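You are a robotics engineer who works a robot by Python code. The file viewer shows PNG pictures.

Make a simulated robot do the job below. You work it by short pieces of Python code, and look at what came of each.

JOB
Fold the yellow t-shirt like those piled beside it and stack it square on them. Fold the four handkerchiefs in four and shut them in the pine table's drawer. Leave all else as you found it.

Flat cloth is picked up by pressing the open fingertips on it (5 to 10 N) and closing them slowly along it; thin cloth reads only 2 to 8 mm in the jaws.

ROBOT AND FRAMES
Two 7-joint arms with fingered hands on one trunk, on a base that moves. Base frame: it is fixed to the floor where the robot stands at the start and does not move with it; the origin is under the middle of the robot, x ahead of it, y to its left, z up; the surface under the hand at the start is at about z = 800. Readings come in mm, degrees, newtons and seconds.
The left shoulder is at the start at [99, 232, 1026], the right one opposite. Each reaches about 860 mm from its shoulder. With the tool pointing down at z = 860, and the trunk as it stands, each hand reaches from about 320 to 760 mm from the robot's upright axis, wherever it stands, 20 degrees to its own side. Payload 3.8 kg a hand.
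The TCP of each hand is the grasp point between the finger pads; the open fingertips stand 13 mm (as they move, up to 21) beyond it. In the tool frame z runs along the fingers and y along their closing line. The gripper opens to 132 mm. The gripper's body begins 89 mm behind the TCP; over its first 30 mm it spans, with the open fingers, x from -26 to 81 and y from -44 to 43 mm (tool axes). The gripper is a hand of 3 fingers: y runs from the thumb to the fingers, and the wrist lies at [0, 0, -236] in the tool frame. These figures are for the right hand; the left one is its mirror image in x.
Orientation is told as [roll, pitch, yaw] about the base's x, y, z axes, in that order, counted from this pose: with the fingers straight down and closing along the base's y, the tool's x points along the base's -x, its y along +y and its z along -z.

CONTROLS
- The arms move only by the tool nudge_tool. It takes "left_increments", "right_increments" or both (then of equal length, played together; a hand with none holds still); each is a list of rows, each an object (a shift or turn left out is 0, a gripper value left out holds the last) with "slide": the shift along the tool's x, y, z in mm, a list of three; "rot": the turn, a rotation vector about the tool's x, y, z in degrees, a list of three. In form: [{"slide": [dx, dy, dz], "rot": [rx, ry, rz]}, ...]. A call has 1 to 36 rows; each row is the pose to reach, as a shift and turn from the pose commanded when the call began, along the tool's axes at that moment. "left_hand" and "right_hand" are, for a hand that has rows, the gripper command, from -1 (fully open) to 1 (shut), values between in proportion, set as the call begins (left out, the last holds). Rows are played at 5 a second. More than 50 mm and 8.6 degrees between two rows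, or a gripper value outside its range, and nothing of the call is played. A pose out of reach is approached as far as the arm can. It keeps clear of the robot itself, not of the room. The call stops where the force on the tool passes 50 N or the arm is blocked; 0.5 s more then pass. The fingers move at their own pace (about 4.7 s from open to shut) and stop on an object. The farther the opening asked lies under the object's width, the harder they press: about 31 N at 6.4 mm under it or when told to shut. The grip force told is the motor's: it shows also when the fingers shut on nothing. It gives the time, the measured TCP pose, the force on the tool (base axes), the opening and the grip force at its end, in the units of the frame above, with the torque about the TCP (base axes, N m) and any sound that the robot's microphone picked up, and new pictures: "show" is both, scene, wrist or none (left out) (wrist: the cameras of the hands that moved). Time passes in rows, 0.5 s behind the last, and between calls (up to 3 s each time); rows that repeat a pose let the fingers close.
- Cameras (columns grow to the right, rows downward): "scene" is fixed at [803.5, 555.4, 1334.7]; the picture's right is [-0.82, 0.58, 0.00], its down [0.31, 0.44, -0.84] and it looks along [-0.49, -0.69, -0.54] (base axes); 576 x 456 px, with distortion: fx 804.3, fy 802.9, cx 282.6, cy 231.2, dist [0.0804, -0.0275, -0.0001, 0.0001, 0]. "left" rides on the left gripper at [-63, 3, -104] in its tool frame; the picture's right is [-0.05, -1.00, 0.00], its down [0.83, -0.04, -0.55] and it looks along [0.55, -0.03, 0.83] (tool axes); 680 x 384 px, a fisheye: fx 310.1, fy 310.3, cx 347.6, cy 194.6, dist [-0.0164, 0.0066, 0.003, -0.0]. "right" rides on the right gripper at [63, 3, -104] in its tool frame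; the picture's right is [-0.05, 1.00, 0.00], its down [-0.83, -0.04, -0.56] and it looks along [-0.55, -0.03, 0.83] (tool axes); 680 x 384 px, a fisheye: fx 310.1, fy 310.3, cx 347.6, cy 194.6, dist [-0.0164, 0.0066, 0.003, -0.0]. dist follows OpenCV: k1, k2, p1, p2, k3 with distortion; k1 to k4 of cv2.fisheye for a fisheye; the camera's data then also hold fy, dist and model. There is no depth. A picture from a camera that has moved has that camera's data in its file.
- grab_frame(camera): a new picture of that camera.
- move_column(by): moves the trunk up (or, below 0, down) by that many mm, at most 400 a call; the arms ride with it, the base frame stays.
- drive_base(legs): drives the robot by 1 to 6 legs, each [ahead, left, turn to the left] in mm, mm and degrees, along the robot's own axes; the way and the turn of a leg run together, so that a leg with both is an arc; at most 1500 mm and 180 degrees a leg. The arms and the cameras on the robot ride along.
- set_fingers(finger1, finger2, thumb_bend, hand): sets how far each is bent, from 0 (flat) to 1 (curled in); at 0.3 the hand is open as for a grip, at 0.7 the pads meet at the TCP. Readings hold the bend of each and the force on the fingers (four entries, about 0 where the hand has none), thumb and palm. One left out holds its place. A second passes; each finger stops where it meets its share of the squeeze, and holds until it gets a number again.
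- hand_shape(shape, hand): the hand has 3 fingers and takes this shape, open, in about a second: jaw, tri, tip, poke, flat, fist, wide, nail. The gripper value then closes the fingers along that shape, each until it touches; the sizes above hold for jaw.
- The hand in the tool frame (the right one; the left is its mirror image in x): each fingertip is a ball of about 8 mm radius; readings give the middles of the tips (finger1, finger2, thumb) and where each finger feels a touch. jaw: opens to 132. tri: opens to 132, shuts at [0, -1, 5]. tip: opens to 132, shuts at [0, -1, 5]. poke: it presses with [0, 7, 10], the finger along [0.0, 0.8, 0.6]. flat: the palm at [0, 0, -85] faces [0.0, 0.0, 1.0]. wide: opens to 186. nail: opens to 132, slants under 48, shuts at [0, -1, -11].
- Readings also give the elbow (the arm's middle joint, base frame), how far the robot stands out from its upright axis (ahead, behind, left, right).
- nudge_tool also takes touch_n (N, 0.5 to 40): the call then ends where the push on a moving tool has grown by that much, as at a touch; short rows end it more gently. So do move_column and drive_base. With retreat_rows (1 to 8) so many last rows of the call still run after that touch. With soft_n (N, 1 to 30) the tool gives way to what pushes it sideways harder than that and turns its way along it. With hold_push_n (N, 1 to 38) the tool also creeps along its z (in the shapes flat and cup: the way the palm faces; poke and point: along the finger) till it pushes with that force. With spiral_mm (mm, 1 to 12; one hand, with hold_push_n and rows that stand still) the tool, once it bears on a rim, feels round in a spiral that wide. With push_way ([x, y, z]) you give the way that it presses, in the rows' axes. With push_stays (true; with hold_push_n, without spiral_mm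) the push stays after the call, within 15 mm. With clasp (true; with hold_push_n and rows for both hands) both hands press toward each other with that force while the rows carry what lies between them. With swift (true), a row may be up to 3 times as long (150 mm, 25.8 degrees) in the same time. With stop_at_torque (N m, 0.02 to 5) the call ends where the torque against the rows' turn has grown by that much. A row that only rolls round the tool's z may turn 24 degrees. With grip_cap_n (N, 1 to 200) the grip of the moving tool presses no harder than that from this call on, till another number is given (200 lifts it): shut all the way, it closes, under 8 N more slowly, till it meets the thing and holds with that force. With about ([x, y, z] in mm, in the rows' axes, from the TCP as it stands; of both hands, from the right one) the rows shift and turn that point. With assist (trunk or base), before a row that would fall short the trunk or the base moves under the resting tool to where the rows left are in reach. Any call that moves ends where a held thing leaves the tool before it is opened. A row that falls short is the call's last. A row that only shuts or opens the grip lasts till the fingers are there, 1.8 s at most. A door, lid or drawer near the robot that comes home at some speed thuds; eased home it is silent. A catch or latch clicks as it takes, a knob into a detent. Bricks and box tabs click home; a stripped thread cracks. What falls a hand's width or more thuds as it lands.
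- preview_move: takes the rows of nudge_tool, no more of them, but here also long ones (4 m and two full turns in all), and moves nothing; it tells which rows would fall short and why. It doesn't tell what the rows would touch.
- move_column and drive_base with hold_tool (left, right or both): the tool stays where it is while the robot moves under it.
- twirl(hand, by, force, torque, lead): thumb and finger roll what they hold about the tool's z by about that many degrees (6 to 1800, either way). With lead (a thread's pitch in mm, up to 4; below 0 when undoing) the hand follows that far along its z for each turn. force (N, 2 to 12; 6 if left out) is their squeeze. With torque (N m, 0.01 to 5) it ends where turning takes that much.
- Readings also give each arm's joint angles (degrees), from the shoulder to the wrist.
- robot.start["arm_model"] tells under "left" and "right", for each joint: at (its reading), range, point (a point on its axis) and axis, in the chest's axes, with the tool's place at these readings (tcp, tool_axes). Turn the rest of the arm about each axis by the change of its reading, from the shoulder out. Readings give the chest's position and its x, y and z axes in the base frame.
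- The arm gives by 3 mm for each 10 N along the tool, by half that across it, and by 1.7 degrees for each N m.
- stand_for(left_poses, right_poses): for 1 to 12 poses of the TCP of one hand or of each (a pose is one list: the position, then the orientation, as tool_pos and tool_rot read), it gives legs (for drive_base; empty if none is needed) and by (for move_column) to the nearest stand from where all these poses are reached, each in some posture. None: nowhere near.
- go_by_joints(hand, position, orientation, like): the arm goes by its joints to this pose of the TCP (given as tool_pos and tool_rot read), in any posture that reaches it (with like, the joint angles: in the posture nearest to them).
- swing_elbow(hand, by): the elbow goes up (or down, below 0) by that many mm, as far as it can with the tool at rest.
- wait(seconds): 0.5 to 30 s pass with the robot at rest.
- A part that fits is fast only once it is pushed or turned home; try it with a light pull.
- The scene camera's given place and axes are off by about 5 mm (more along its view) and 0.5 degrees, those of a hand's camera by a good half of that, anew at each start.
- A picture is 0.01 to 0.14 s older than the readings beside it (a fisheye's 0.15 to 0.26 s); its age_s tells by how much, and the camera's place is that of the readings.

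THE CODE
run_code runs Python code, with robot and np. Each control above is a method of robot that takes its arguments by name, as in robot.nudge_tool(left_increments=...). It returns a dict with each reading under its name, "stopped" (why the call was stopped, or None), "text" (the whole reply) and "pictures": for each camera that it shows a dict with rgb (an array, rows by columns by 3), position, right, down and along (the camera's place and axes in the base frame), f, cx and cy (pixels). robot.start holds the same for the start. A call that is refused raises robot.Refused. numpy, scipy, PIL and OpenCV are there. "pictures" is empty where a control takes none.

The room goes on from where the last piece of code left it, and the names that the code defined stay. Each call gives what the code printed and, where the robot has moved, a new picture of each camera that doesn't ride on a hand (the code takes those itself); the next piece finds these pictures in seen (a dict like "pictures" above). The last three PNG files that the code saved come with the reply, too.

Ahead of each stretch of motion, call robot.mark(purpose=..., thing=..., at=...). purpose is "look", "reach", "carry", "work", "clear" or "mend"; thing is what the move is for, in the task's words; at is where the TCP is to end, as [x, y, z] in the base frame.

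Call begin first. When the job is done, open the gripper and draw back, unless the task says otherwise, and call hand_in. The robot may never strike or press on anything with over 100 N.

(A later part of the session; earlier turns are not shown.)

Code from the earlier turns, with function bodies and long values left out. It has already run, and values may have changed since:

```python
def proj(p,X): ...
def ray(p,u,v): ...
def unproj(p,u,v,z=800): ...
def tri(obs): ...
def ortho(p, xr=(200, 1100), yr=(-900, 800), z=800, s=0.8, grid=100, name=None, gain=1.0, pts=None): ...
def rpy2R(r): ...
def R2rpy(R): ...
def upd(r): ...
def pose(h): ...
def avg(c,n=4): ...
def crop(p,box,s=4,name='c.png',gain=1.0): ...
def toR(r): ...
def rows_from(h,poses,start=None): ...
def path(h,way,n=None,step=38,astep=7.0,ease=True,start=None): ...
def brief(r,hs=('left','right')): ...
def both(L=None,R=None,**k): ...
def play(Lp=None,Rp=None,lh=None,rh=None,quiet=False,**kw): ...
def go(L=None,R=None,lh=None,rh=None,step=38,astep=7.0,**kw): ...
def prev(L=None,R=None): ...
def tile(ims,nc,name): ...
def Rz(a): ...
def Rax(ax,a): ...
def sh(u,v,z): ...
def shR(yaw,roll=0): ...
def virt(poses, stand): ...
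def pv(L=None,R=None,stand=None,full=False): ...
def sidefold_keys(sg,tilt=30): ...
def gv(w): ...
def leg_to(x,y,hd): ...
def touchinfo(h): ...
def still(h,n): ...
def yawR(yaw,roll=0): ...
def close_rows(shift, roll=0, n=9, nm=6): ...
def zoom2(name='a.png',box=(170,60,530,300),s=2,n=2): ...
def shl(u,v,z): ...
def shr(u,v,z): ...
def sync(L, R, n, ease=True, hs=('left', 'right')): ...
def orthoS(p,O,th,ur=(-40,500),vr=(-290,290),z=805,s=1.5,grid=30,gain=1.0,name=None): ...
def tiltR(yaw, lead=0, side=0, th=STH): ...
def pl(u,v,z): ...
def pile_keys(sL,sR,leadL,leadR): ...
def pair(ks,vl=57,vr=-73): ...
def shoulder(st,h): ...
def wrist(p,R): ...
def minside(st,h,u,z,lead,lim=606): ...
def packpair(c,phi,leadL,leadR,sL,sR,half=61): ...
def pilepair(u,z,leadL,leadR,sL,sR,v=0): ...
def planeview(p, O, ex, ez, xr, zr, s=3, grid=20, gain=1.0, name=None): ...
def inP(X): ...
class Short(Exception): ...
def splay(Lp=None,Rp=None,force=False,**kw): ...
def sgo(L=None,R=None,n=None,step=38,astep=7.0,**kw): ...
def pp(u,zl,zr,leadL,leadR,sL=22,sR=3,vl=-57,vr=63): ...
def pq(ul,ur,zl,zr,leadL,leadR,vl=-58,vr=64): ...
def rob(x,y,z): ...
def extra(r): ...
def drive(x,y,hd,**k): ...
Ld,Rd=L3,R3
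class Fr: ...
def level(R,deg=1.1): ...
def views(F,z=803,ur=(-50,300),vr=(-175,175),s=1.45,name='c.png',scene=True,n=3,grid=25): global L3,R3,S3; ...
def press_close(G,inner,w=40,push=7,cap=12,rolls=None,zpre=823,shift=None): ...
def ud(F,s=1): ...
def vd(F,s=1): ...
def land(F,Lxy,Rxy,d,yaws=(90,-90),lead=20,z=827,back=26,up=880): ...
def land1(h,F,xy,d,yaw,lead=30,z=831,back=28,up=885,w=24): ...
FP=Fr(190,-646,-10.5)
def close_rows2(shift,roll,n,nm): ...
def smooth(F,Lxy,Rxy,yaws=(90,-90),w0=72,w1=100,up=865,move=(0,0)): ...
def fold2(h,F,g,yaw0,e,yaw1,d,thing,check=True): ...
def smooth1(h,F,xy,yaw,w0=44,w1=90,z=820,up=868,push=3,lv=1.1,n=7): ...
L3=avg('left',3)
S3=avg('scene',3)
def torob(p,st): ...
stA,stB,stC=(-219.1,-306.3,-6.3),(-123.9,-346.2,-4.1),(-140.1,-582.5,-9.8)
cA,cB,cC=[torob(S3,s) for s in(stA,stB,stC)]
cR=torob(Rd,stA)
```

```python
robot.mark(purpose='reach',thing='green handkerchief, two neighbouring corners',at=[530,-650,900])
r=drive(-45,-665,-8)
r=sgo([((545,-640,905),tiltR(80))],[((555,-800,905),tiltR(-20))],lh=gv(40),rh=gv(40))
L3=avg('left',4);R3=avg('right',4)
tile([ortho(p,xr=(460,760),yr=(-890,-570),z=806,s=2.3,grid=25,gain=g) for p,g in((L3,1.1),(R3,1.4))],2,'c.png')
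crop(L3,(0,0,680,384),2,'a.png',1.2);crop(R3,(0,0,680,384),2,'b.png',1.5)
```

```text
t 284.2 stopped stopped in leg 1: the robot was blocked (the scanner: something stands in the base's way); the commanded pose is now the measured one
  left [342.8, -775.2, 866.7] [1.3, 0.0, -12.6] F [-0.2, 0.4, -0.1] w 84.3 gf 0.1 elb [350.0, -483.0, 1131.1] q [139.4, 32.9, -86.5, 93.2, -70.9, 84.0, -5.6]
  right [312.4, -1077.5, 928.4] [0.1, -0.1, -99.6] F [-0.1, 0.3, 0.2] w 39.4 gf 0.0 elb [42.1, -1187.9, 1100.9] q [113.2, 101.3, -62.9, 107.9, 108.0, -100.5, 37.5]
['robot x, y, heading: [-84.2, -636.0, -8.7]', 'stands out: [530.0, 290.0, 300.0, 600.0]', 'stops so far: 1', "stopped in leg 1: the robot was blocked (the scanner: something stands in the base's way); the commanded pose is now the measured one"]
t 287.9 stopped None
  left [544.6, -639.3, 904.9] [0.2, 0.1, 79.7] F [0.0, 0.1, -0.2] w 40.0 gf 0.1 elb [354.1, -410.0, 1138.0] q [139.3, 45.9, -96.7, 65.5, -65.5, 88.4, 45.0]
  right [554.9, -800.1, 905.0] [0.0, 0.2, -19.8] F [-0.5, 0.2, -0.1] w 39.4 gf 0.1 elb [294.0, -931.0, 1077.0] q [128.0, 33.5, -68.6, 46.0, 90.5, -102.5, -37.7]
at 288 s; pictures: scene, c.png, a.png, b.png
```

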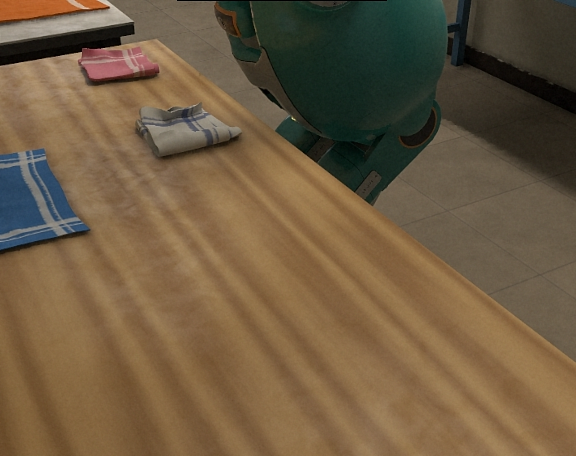

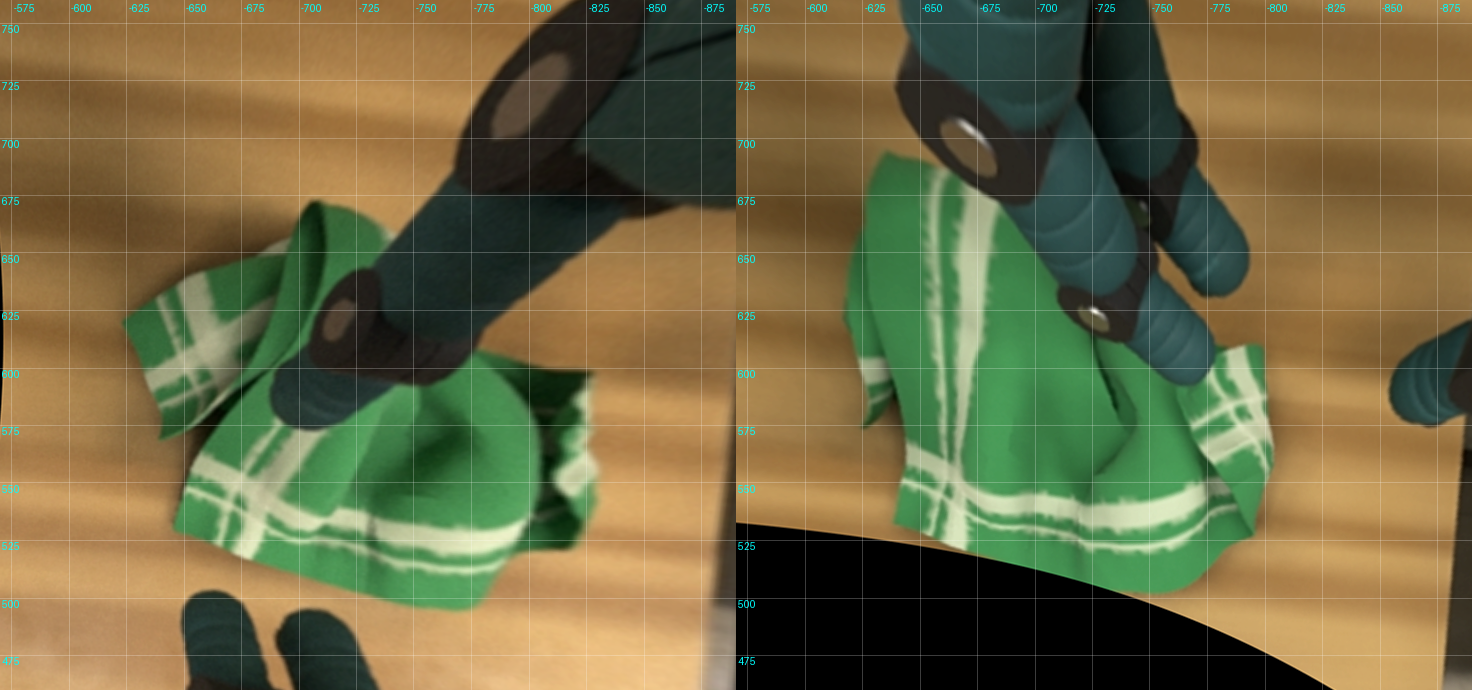

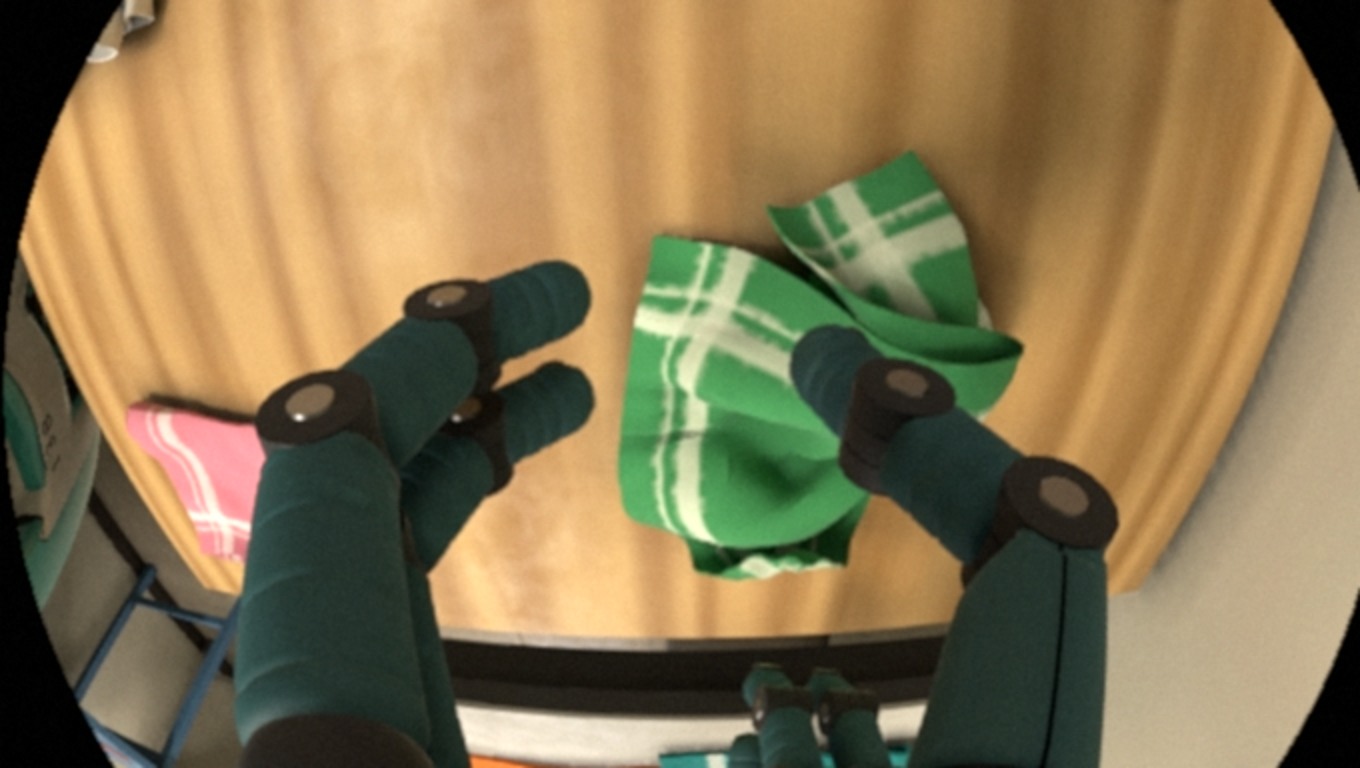

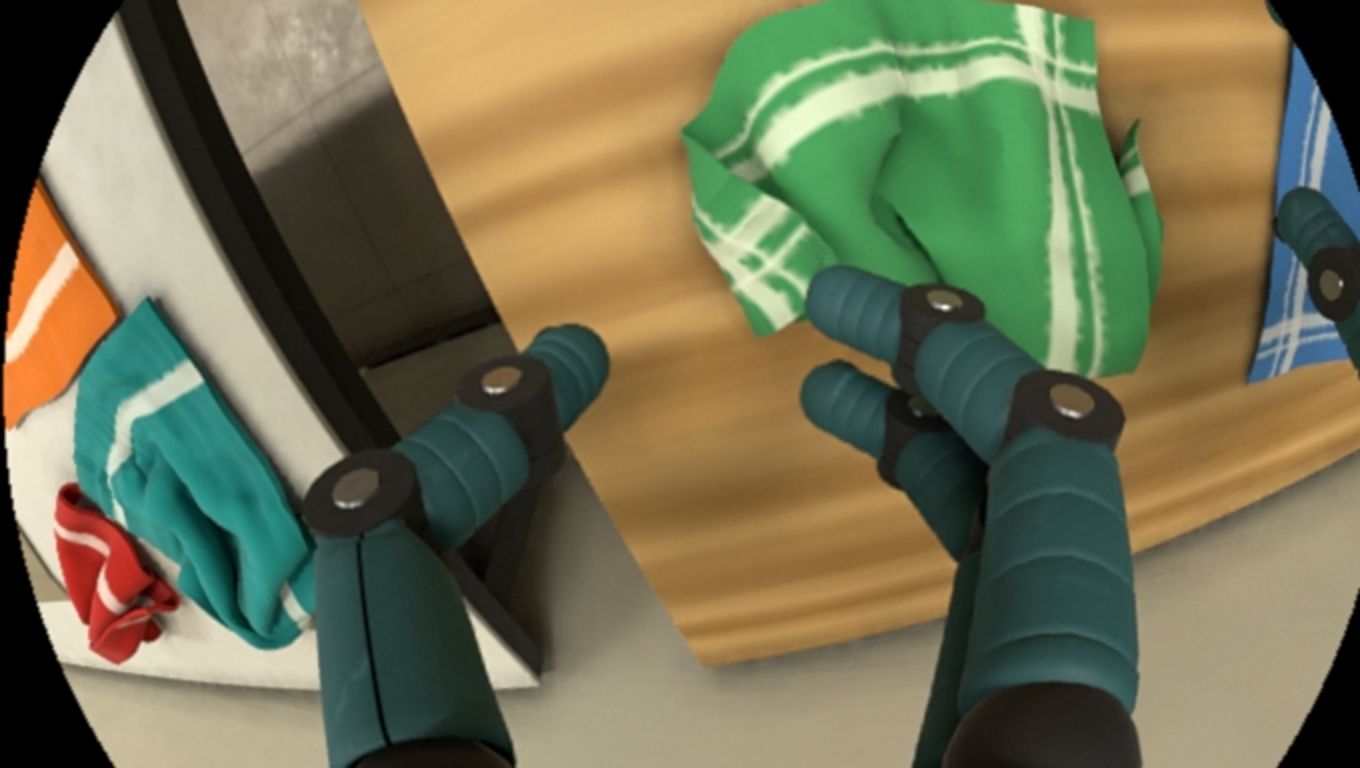

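```python
tile([crop(L3,(295,230,445,300),6,'a.png',1.3),crop(R3,(330,40,440,180),5,'a.png',1.6)],2,'a.png')
for nm,l,r_ in [('A',(654,238),(1094,20)),('fold pt',(697,572),(683,132)),('flap far',(847,566),(762,335)),('C',(767,207),(1139,119)),('ridge',(1022,347),(1138,372))]:
    X,e=tri([(L3,l[0]/2,l[1]/2),(R3,r_[0]/2,r_[1]/2)]); print(nm,X.round(),np.round(e,1))
u,v,_=proj(Rd,np.array([575,-790,835.])); print(u,v)
crop(Rd,(545,140,660,270),7,'b.png',1.6)
print(L3['position'],R3['position'])
```

```text
A [ 531. -643.  814.] [0.2 0.2]
fold pt [ 526. -792.  829.] [0.6 0.6]
flap far [ 594. -794.  834.] [0.8 0.8]
C [ 568. -635.  821.] [0.3 0.3]
ridge [ 641. -671.  861.] [0.9 0.9]
589.9226117630443 257.7742342760701
[ 553.6 -576.2 1007.8] [ 497.2 -776.9 1011. ]
at 288 s; pictures: a.png, b.png
```

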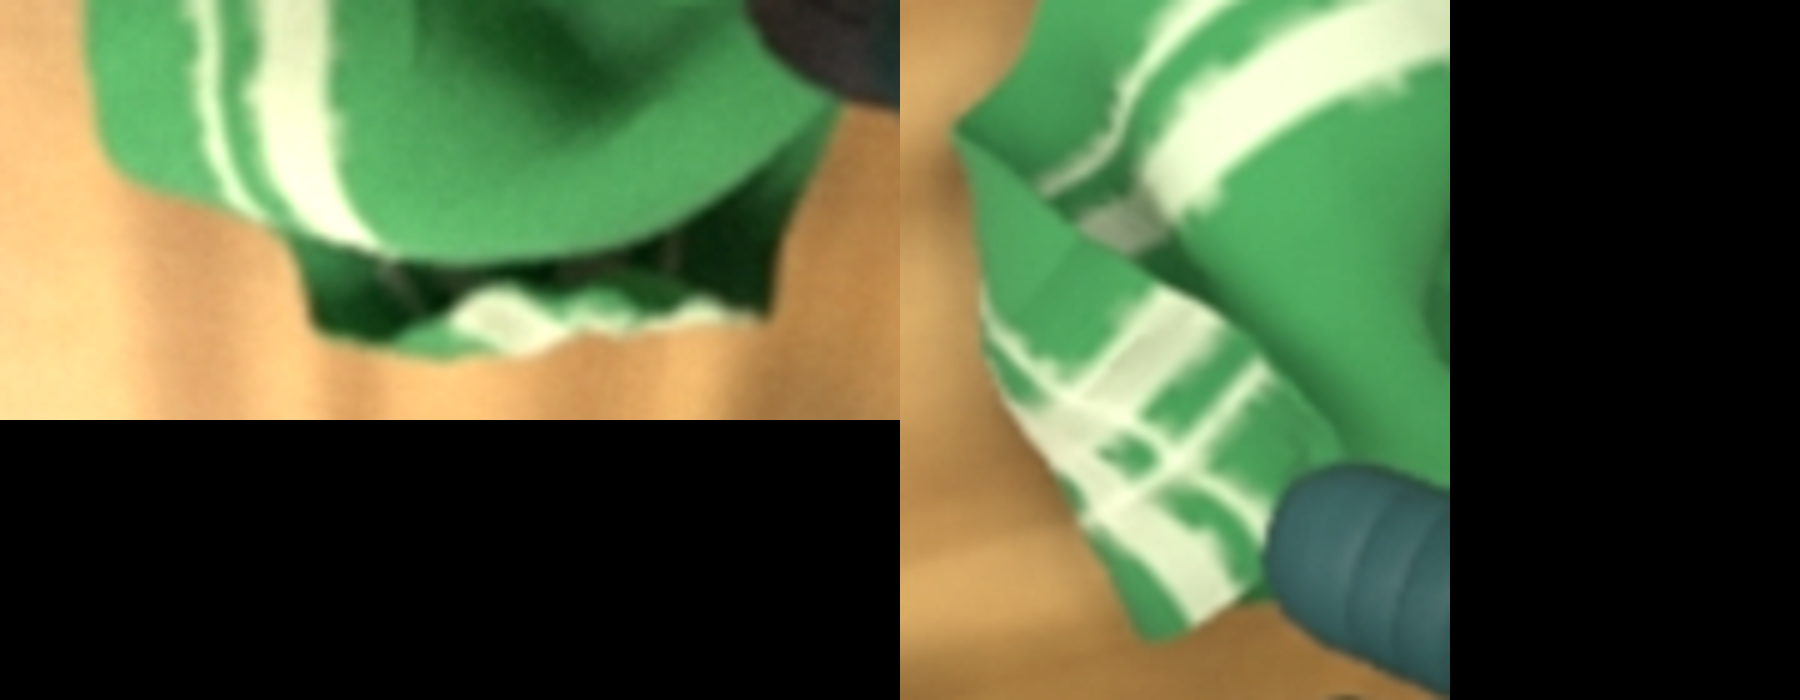

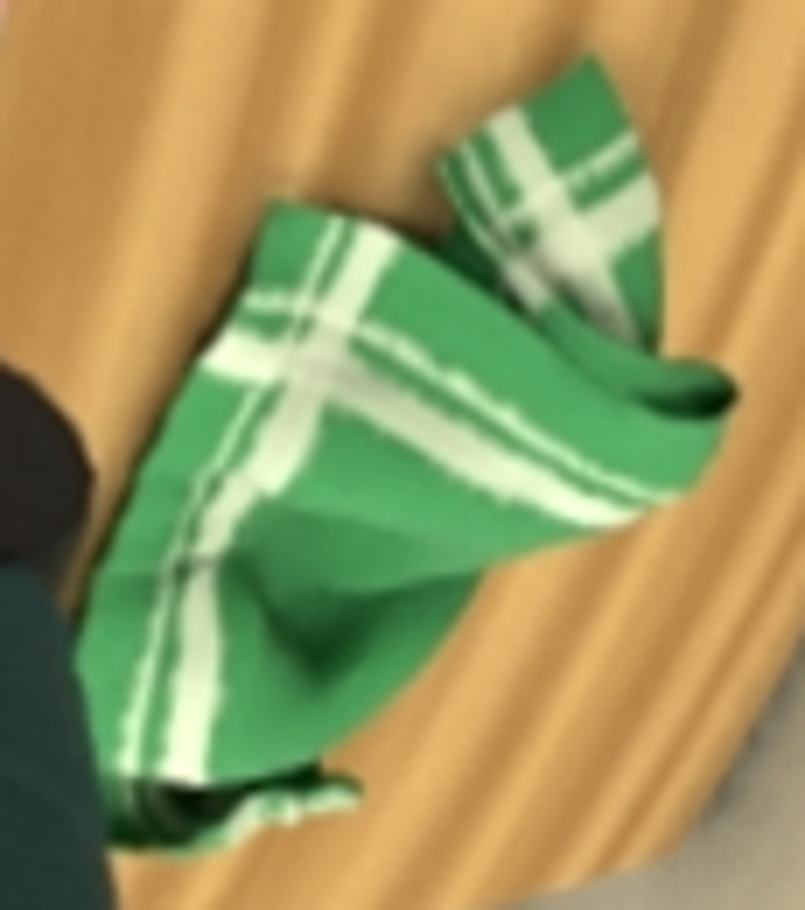

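```python
off=unproj(R3,1094/2,20/2,804)-unproj(L3,654/2,238/2,804); print('frame offset',off)
Lc=dict(L3); Lc['position']=L3['position']+off
for nm,l,r_ in [('fold pt',(697,572),(683,132)),('flap far',(847,566),(762,335)),('B',(800,560),(839,262)),('cross',(770,570),(745,255)),('bump',(760,535),(810,190))]:
    X,e=tri([(Lc,l[0]/2,l[1]/2),(R3,r_[0]/2,r_[1]/2)]); print(nm,X.round(),np.round(e,1))
```

```text
frame offset [ 3.44766802 10.58286371  0.        ]
fold pt [ 527. -793.  819.] [0.9 0.9]
flap far [ 599. -795.  825.] [0.6 0.6]
B [ 575. -763.  843.] [0.3 0.3]
cross [ 565. -789.  828.] [3.3 3.3]
bump [ 558. -764.  826.] [1.3 1.3]
at 288 s; pictures: none, as the robot has not moved
```

```python
robot.mark(purpose='reach',thing='green handkerchief, right corner',at=[570,-783,837])
RB=tiltR(-2)
r=sgo(R=[((570,-783,872),RB),((570,-783,836),RB)],n=7,rh=gv(56))
R3=avg('right',2); L3=avg('left',2)
a1=crop(R3,(230,40,530,280),2.4,'a.png',1.5)
Rp=[((570,-783-15*min(1,(i+2)/8),836),RB) for i in range(11)]
robot.mark(purpose='work',thing='green handkerchief: pinch the right corner',at=[570,-798,836])
r=splay(None,Rp,rh=1,grip_cap_n=14)
R3=avg('right',2)
a2=crop(R3,(230,40,530,280),2.4,'a.png',1.5)
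tile([a1,a2],2,'a.png')
r=sgo(R=[((560,-808,865),tiltR(-25)),((535,-822,880),tiltR(-70))],n=10)
R3=avg('right',2); L3=avg('left',3)
tile([crop(L3,(230,40,580,384),2,'b.png',1.2),crop(R3,(150,0,500,344),2,'b.png',1.5)],2,'b.png')
```

```text
t 289.6 stopped None
  right [570.6, -783.5, 836.2] [-0.2, -0.2, -2.4] F [-0.1, 0.3, 0.1] w 54.9 gf 0.1 elb [300.7, -909.9, 1040.8] q [122.8, 28.3, -69.1, 41.5, 86.7, -96.4, -56.5]
t 292.3 stopped None
  right [569.9, -797.9, 835.9] [0.1, 0.2, -1.9] F [0.0, 0.1, 0.1] w 0.0 gf 14.2 elb [299.8, -921.1, 1039.1] q [122.1, 30.2, -68.6, 42.5, 86.8, -96.8, -57.9]
t 294.8 stopped None
  right [535.2, -821.9, 879.6] [0.2, 0.0, -69.9] F [0.2, 0.4, 0.1] w 0.0 gf 13.9 elb [285.8, -979.0, 1061.0] q [123.4, 41.3, -68.3, 60.3, 91.3, -100.3, 17.9]
at 295 s; pictures: scene, a.png, b.png
```

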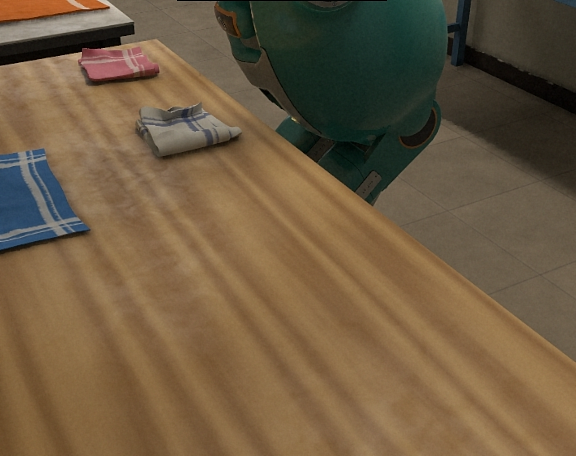

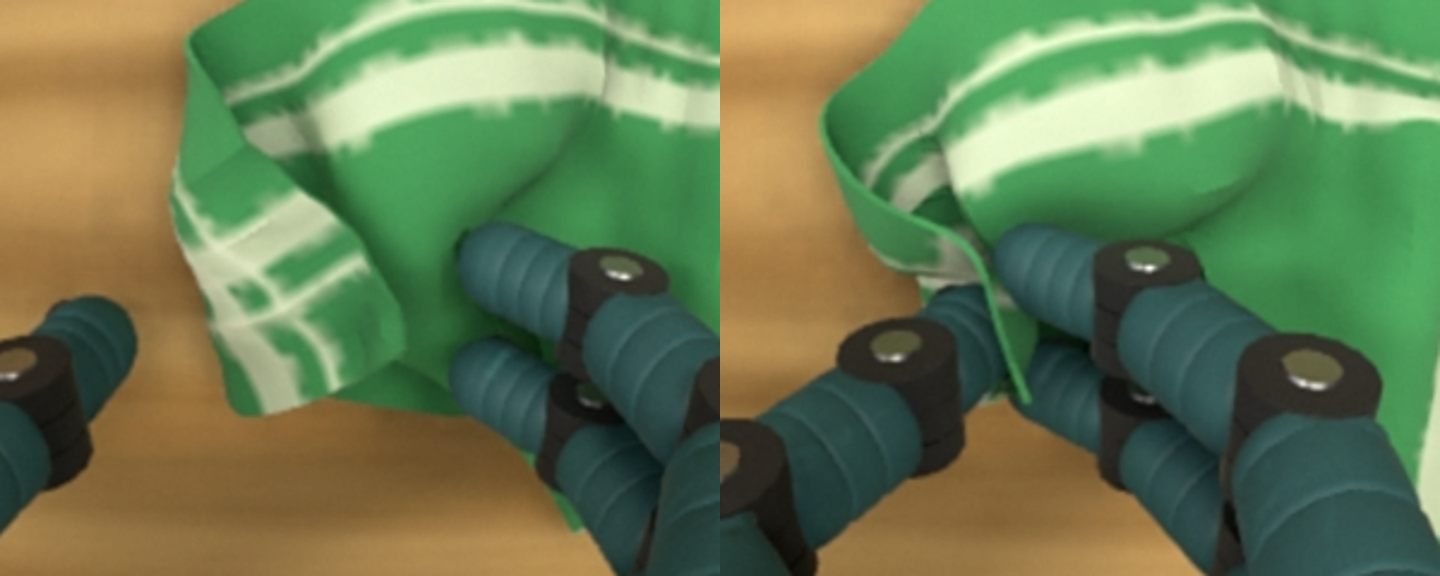

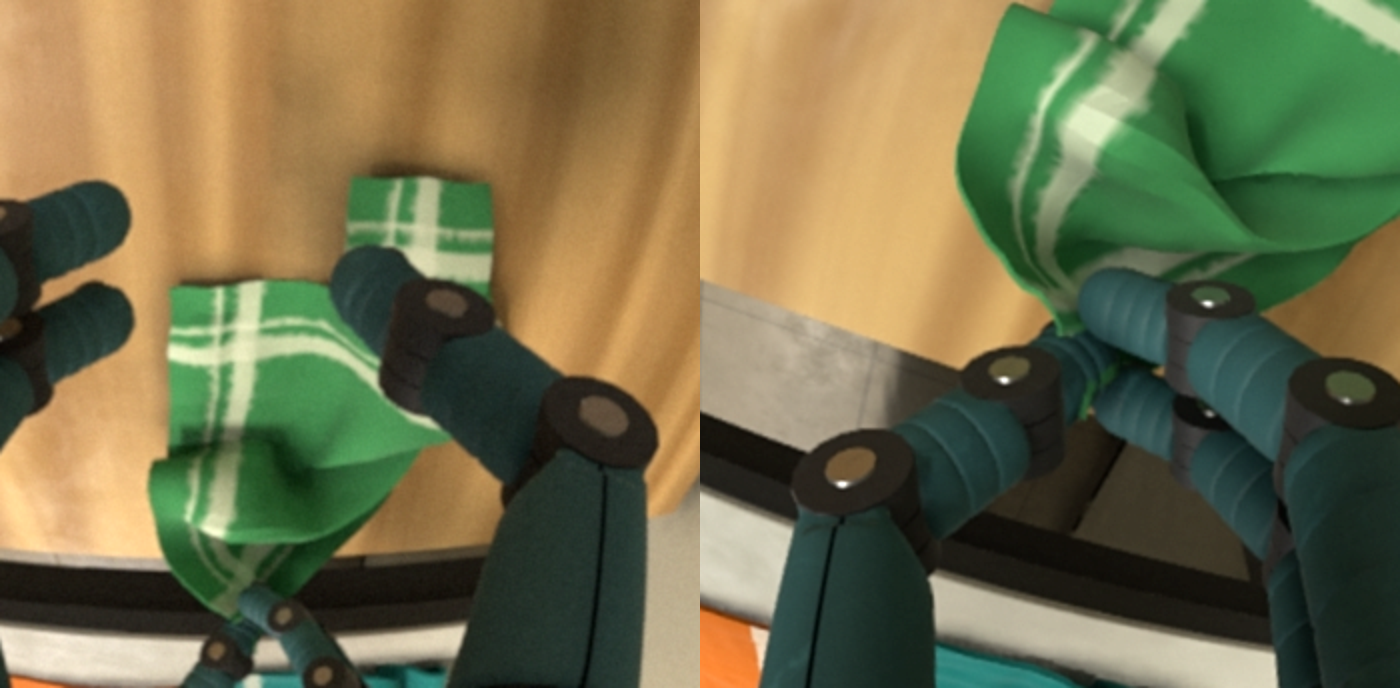

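```python
ortho(L3,xr=(460,700),yr=(-830,-590),z=804,s=3,grid=20,gain=1.2,name='c.png')
print(unproj(L3,230+172/2,40+287/2,804),unproj(L3,230+168/2,40+440/2,806),unproj(L3,230+300/2,40+283/2,806))
```

```text
[ 513.39019017 -698.17338104  804.        ] [ 496.73951152 -779.07538271  806.        ] [ 562.67984781 -701.02866711  806.        ]
at 295 s; pictures: c.png
```

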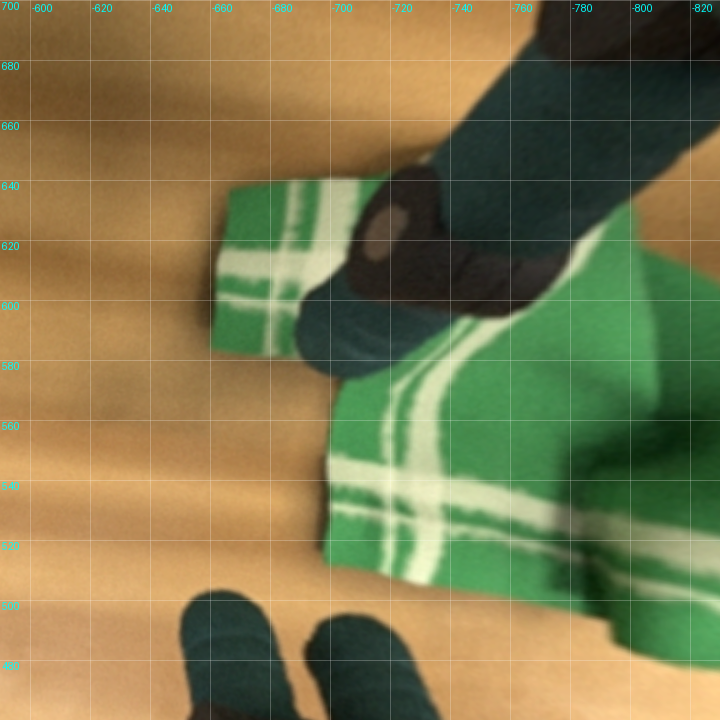

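```python
FG=Fr(514,-695,-10)
robot.mark(purpose='reach',thing='green handkerchief, left corner',at=[float(x) for x in FG.p(13,-23,815)])
r=sgo([(FG.p(13,-23,850),FG.R(90))],[((535,-820,876),tiltR(-85,0,-28,-10))],n=9)
L3=avg('left',2); orthoS(L3,FG.O,FG.th,ur=(-60,160),vr=(-160,60),z=806,s=3,grid=20,gain=1.2,name='c.png')
```

```text
t 297.3 stopped None
  left [523.2, -720.2, 849.8] [0.1, 0.0, 80.1] F [0.2, 0.2, -0.1] w 40.0 gf 0.1 elb [359.0, -472.1, 1108.0] q [136.0, 34.3, -96.6, 61.4, -67.1, 83.6, 51.8]
  right [534.8, -819.7, 876.0] [8.0, 27.0, -83.2] F [0.3, -0.2, -0.1] w 0.0 gf 13.8 elb [252.2, -1056.2, 1016.8] q [110.4, 53.2, -55.8, 70.0, 104.1, -84.5, 28.2]
at 297 s; pictures: scene, c.png
```

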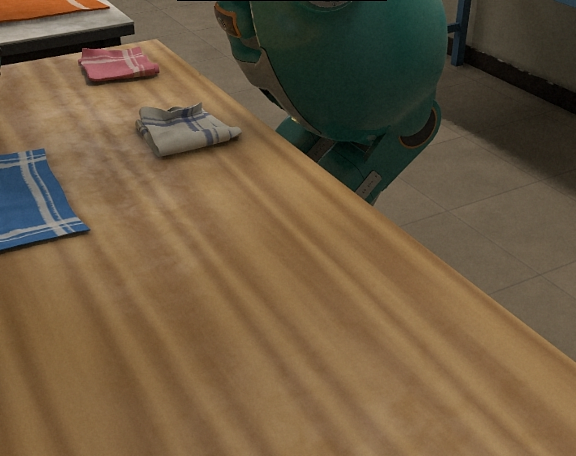

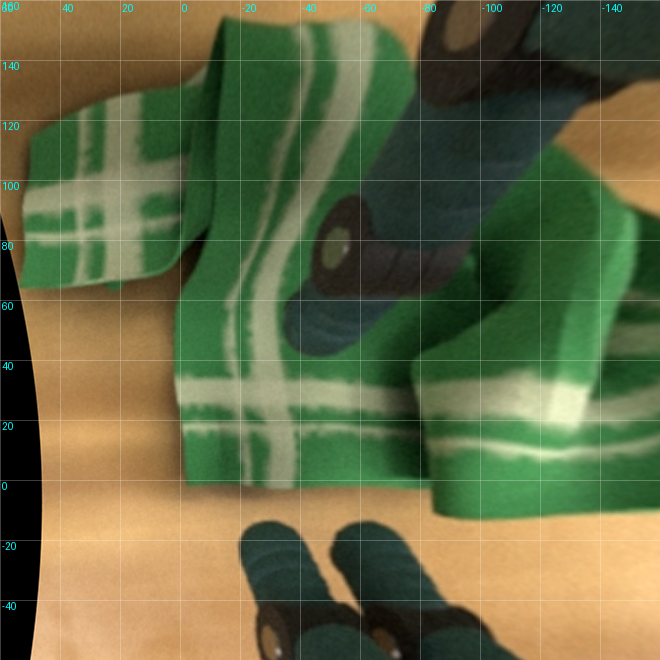

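```python
robot.mark(purpose='work',thing='green handkerchief: pinch the left corner',at=[float(x) for x in FG.p(28,-24,815)])
press_close({'left':(FG.p(12,-24,0),level(FG.R(90),0.5))},{'left':ud(FG,1)})
robot.mark(purpose='work',thing='green handkerchief: lift and spread',at=[500,-610,1060])
G2=Fr(345,-690,-7)
L=[(G2.p(185,5,880),G2.R(90,-4,0)),(G2.p(165,70,960),G2.R(90,-12,0)),(G2.p(150,100,1062),G2.R(90,-22,0))]
R=[(G2.p(195,-112,905),G2.R(-83,-4,-26)),(G2.p(170,-108,970),G2.R(-88,-12,-24)),(G2.p(150,-100,1062),G2.R(-90,-22,-22))]
r=sgo(L,R,n=13)
r=upd(robot.wait(seconds=0.5))
L3=avg('left',3);R3=avg('right',3);S3=avg('scene',2)
tile([crop(L3,(0,0,680,384),1.1,'a.png',1.2),crop(R3,(0,0,680,384),1.1,'a.png',1.5)],2,'a.png')
```

```text
pressed left [522.2, -721.1, 815.1] [-0.1, 1.4, 8.7] [0.01, -0.19, 0.06] [1.2, 0.0, 0.0, 0.1, 0.1, 0.1]
t 302.4 stopped None
  left [537.9, -723.9, 816.3] [-0.1, -0.1, 79.6] F [1.6, -0.5, 5.7] w 0.0 gf 11.5 elb [362.0, -484.0, 1085.0] q [132.6, 31.3, -97.1, 56.4, -68.8, 81.6, 48.8]
t 305.8 stopped None
  left [506.5, -609.1, 1057.9] [-21.7, -0.1, 82.9] F [0.3, -0.4, -0.2] w 0.0 gf 12.2 elb [301.9, -331.9, 1210.9] q [154.3, 61.4, -90.0, 90.2, -76.3, 90.0, 62.4]
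  right [482.1, -807.3, 1062.2] [23.3, 20.2, -88.3] F [0.3, 0.7, 0.1] w 0.0 gf 14.2 elb [221.9, -1077.1, 1110.9] q [126.6, 62.5, -51.3, 90.8, 98.2, -90.2, 55.6]
at 309 s; pictures: scene, a.png
```

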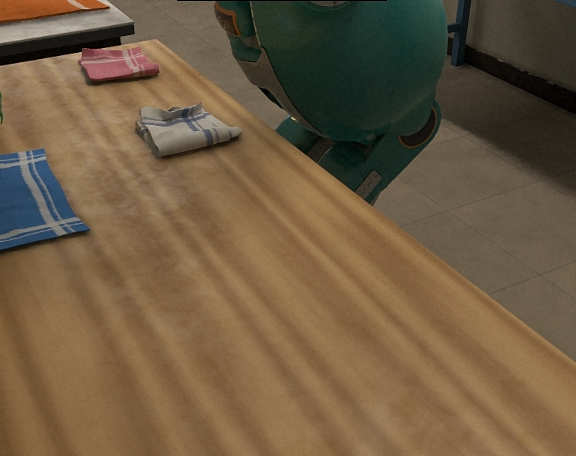

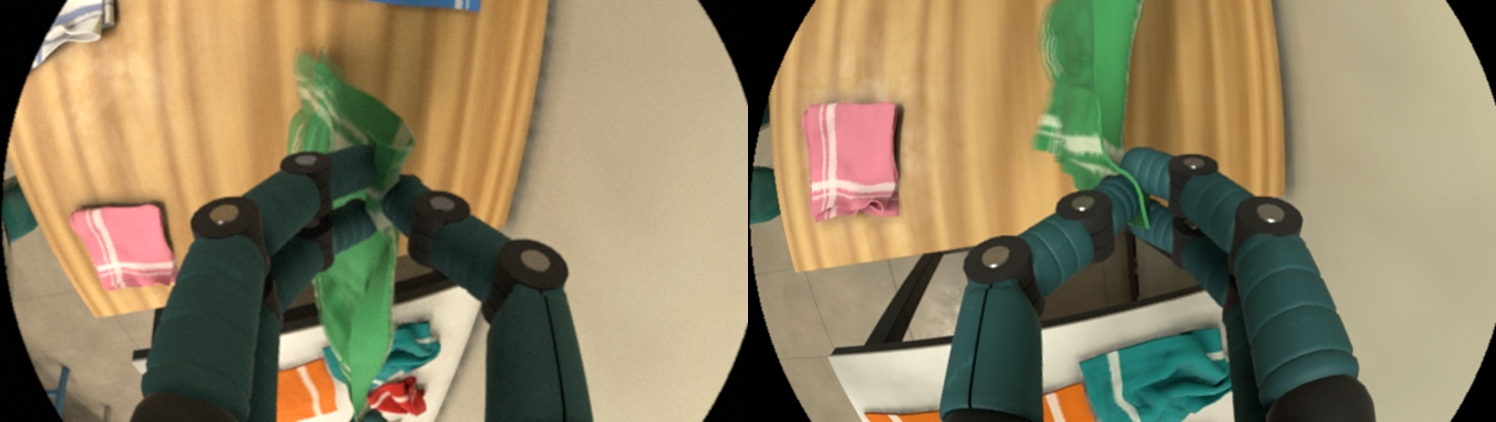

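```python
L3=avg('left',1);R3=avg('right',1)
tile([crop(L3,(230,20,430,384),3,'a.png',1.3),crop(R3,(230,0,430,260),3,'a.png',1.6)],2,'a.png')
print(G2.inv(L3['position']),G2.inv(R3['position']))
```

```text
[ 109.2843937   163.53740029 1152.4       ] [ 108.72524114  -81.3561426  1175.9       ]
at 310 s; pictures: a.png
```

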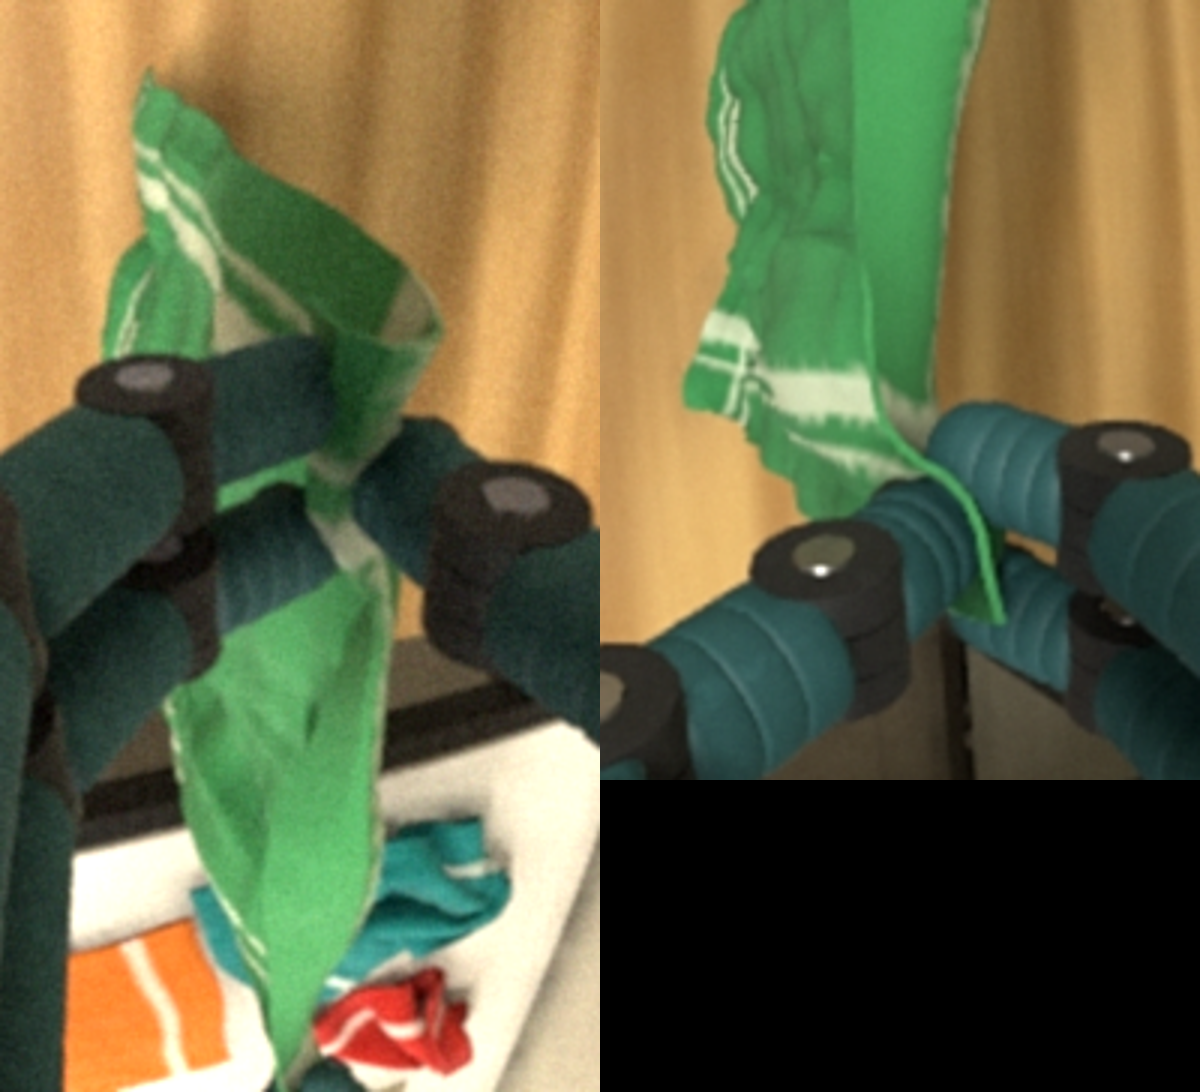

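```python
robot.mark(purpose='work',thing='green handkerchief: lay it out flat',at=[float(x) for x in G2.p(-45,102,885)])
ks=[(160,1036,-22),(106,1000,-22),(23,944,-20),(-45,886,-14)]
r=sgo([(G2.p(u,102,z),G2.R(90,a,0)) for u,z,a in ks],[(G2.p(u,-102,z+6),G2.R(-90,a,-22)) for u,z,a in ks],n=16)
views(G2,ur=(-80,220),z=804,s=1.45)
tile([crop(L3,(130,0,680,384),1.35,'a.png',1.2),crop(R3,(130,0,680,384),1.35,'a.png',1.5)],2,'a.png')
```

```text
t 313.9 stopped None
  left [312.8, -584.6, 886.6] [-14.0, 0.2, 83.1] F [0.0, -0.3, -0.1] w 0.0 gf 12.2 elb [303.1, -288.9, 1179.9] q [148.0, 69.2, -92.5, 139.0, -80.0, 77.3, 101.1]
  right [287.5, -785.7, 891.5] [15.2, 21.3, -91.4] F [0.3, 0.6, 0.3] w 0.0 gf 14.2 elb [149.8, -1154.1, 1060.1] q [107.7, 79.4, -51.3, 141.7, 95.7, -74.0, 86.4]
at 314 s; pictures: scene, c.png, a.png
```

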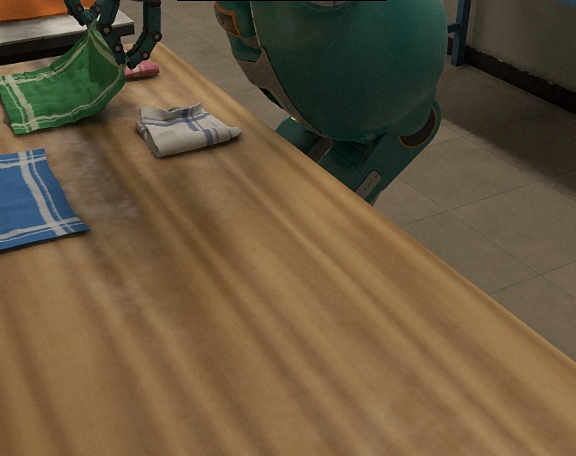

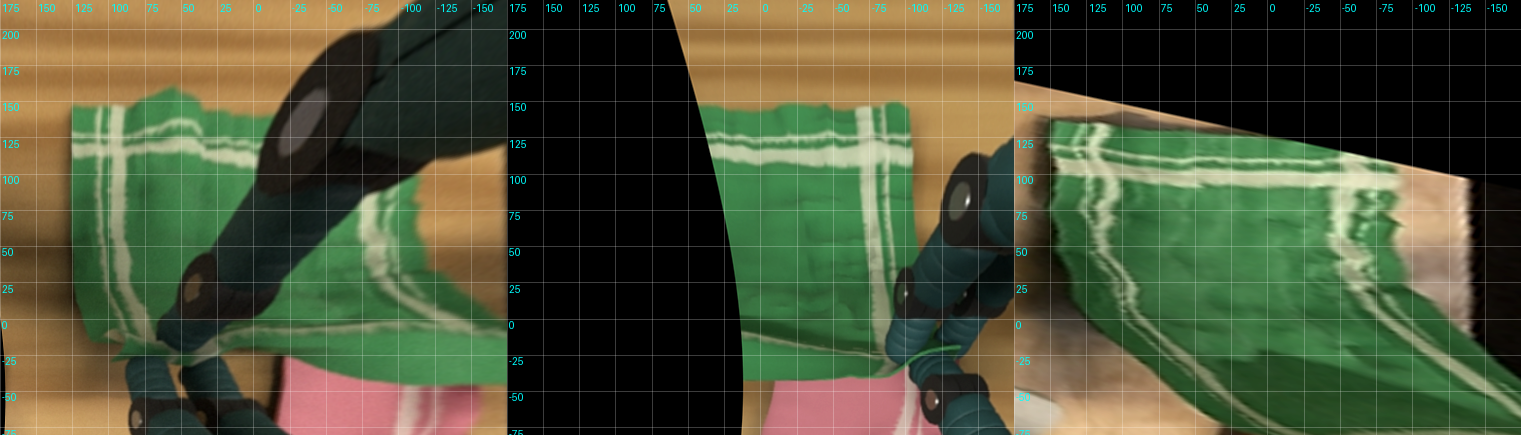

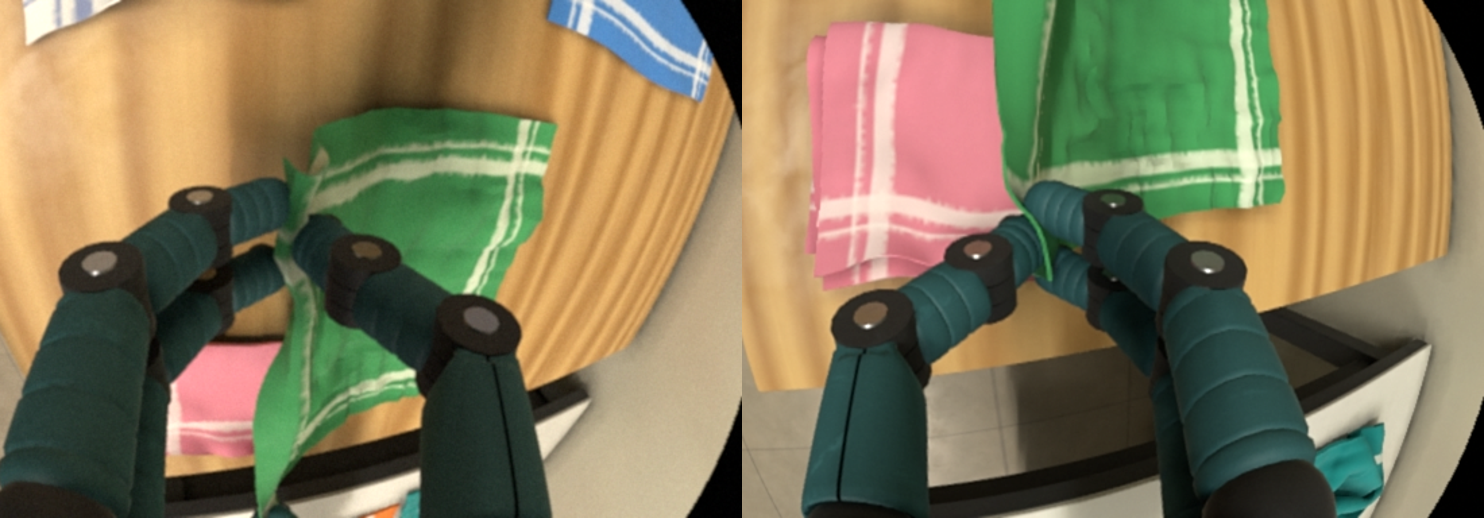

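```python
robot.mark(purpose='work',thing='green handkerchief: fold in half',at=[float(x) for x in G2.p(116,107,828)])
ks=[(20,24,893,2,0.4),(76,84,874,14,0.8),(106,117,843,20,1),(116,128,828,22,1)]
r=sgo([(G2.p(ul,102+5*f,z),G2.R(90,a,0)) for ul,ur,z,a,f in ks],[(G2.p(ur,-102+7*f,z+7),G2.R(-90,a,-20)) for ul,ur,z,a,f in ks],n=13)
views(G2,ur=(-30,220),z=805,s=1.45,name='b.png')
tile([crop(L3,(130,0,680,384),1.35,'a.png',1.2),crop(R3,(130,0,680,384),1.35,'a.png',1.5)],2,'a.png')
```

```text
t 316.9 stopped None
  left [472.8, -598.1, 827.4] [22.0, 0.0, 83.0] F [-0.2, -1.5, 0.3] w 0.0 gf 12.0 elb [367.0, -384.2, 1084.9] q [128.5, 48.6, -95.0, 69.2, -56.9, 95.9, 47.2]
  right [460.6, -800.2, 834.8] [-23.2, 18.5, -104.7] F [0.0, 2.1, 0.0] w 0.0 gf 13.9 elb [268.8, -1025.9, 1008.2] q [111.0, 47.3, -62.5, 65.1, 113.4, -99.0, 48.0]
at 317 s; pictures: scene, b.png, a.png
```

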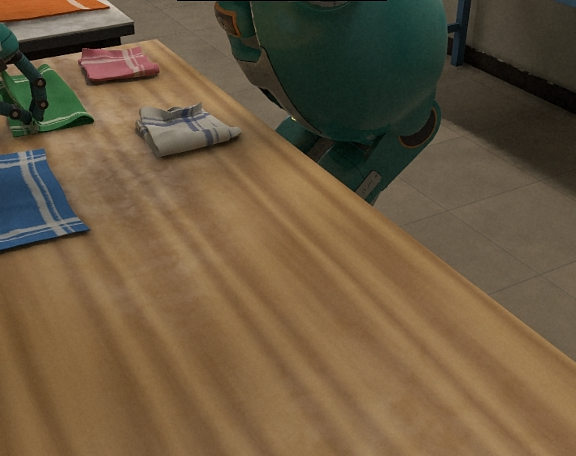

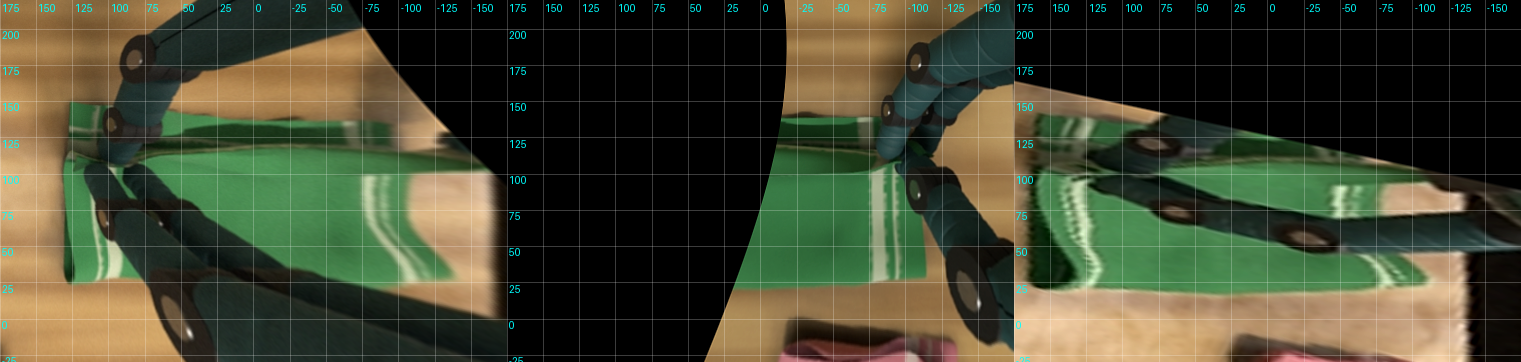

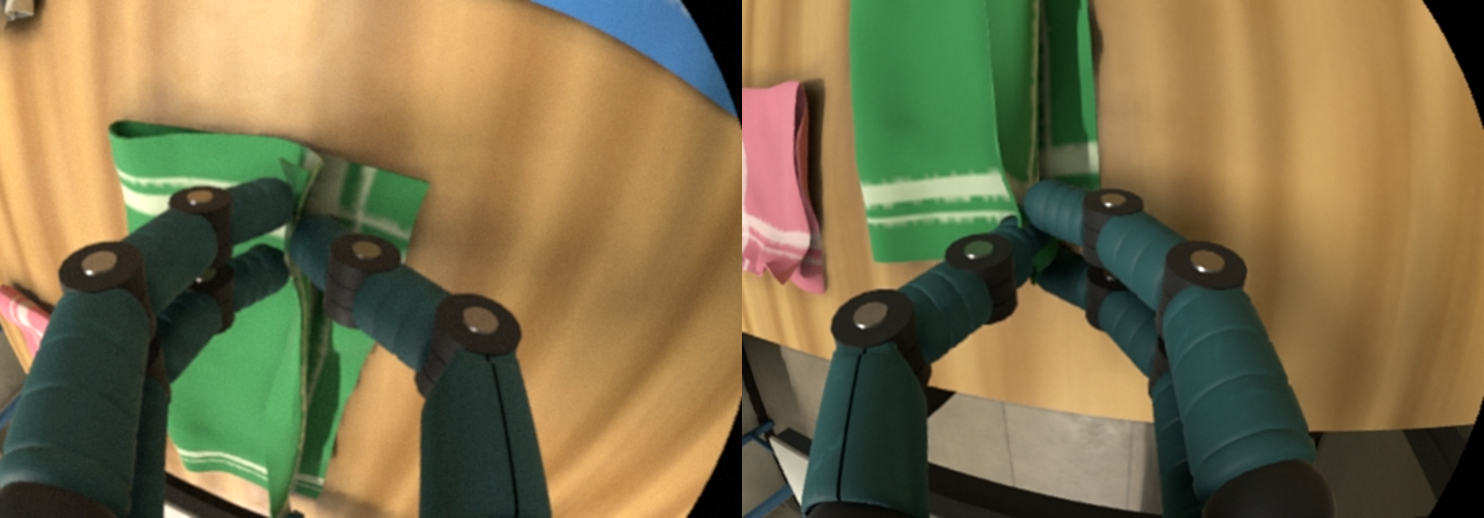

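```python
def q2(du,z,a,s=-20): return (G2.p(116+du,107,z),G2.R(90,a,0)),(G2.p(126+du,-95,z+5),G2.R(-90,a,s))
k=[q2(3,829,16)]; r=sgo([a[0] for a in k],[a[1] for a in k],n=5,lh=gv(24),rh=gv(24),quiet=True)
k=[q2(17,831,7,-17),q2(28,843,0,-12),q2(26,860,0,-6)]; r=sgo([a[0] for a in k],[a[1] for a in k],n=7)
views(G2,ur=(-30,220),z=805,s=1.45,name='b.png')
tile([crop(L3,(30,0,580,384),1.35,'a.png',1.2),crop(R3,(30,0,580,384),1.35,'a.png',1.5)],2,'a.png')
```

```text
t 320.1 stopped None
  left [498.4, -600.7, 859.9] [0.2, -0.2, 82.9] F [-0.2, 0.0, -0.3] w 23.6 gf 0.1 elb [347.9, -346.1, 1128.1] q [136.0, 57.0, -96.5, 87.4, -69.9, 82.1, 57.7]
  right [483.8, -802.9, 864.8] [0.0, 6.1, -97.0] F [-0.1, 0.1, 0.0] w 25.7 gf 0.0 elb [265.9, -1029.0, 1051.0] q [118.8, 50.2, -67.1, 80.8, 96.7, -94.0, 56.2]
at 320 s; pictures: scene, b.png, a.png
```

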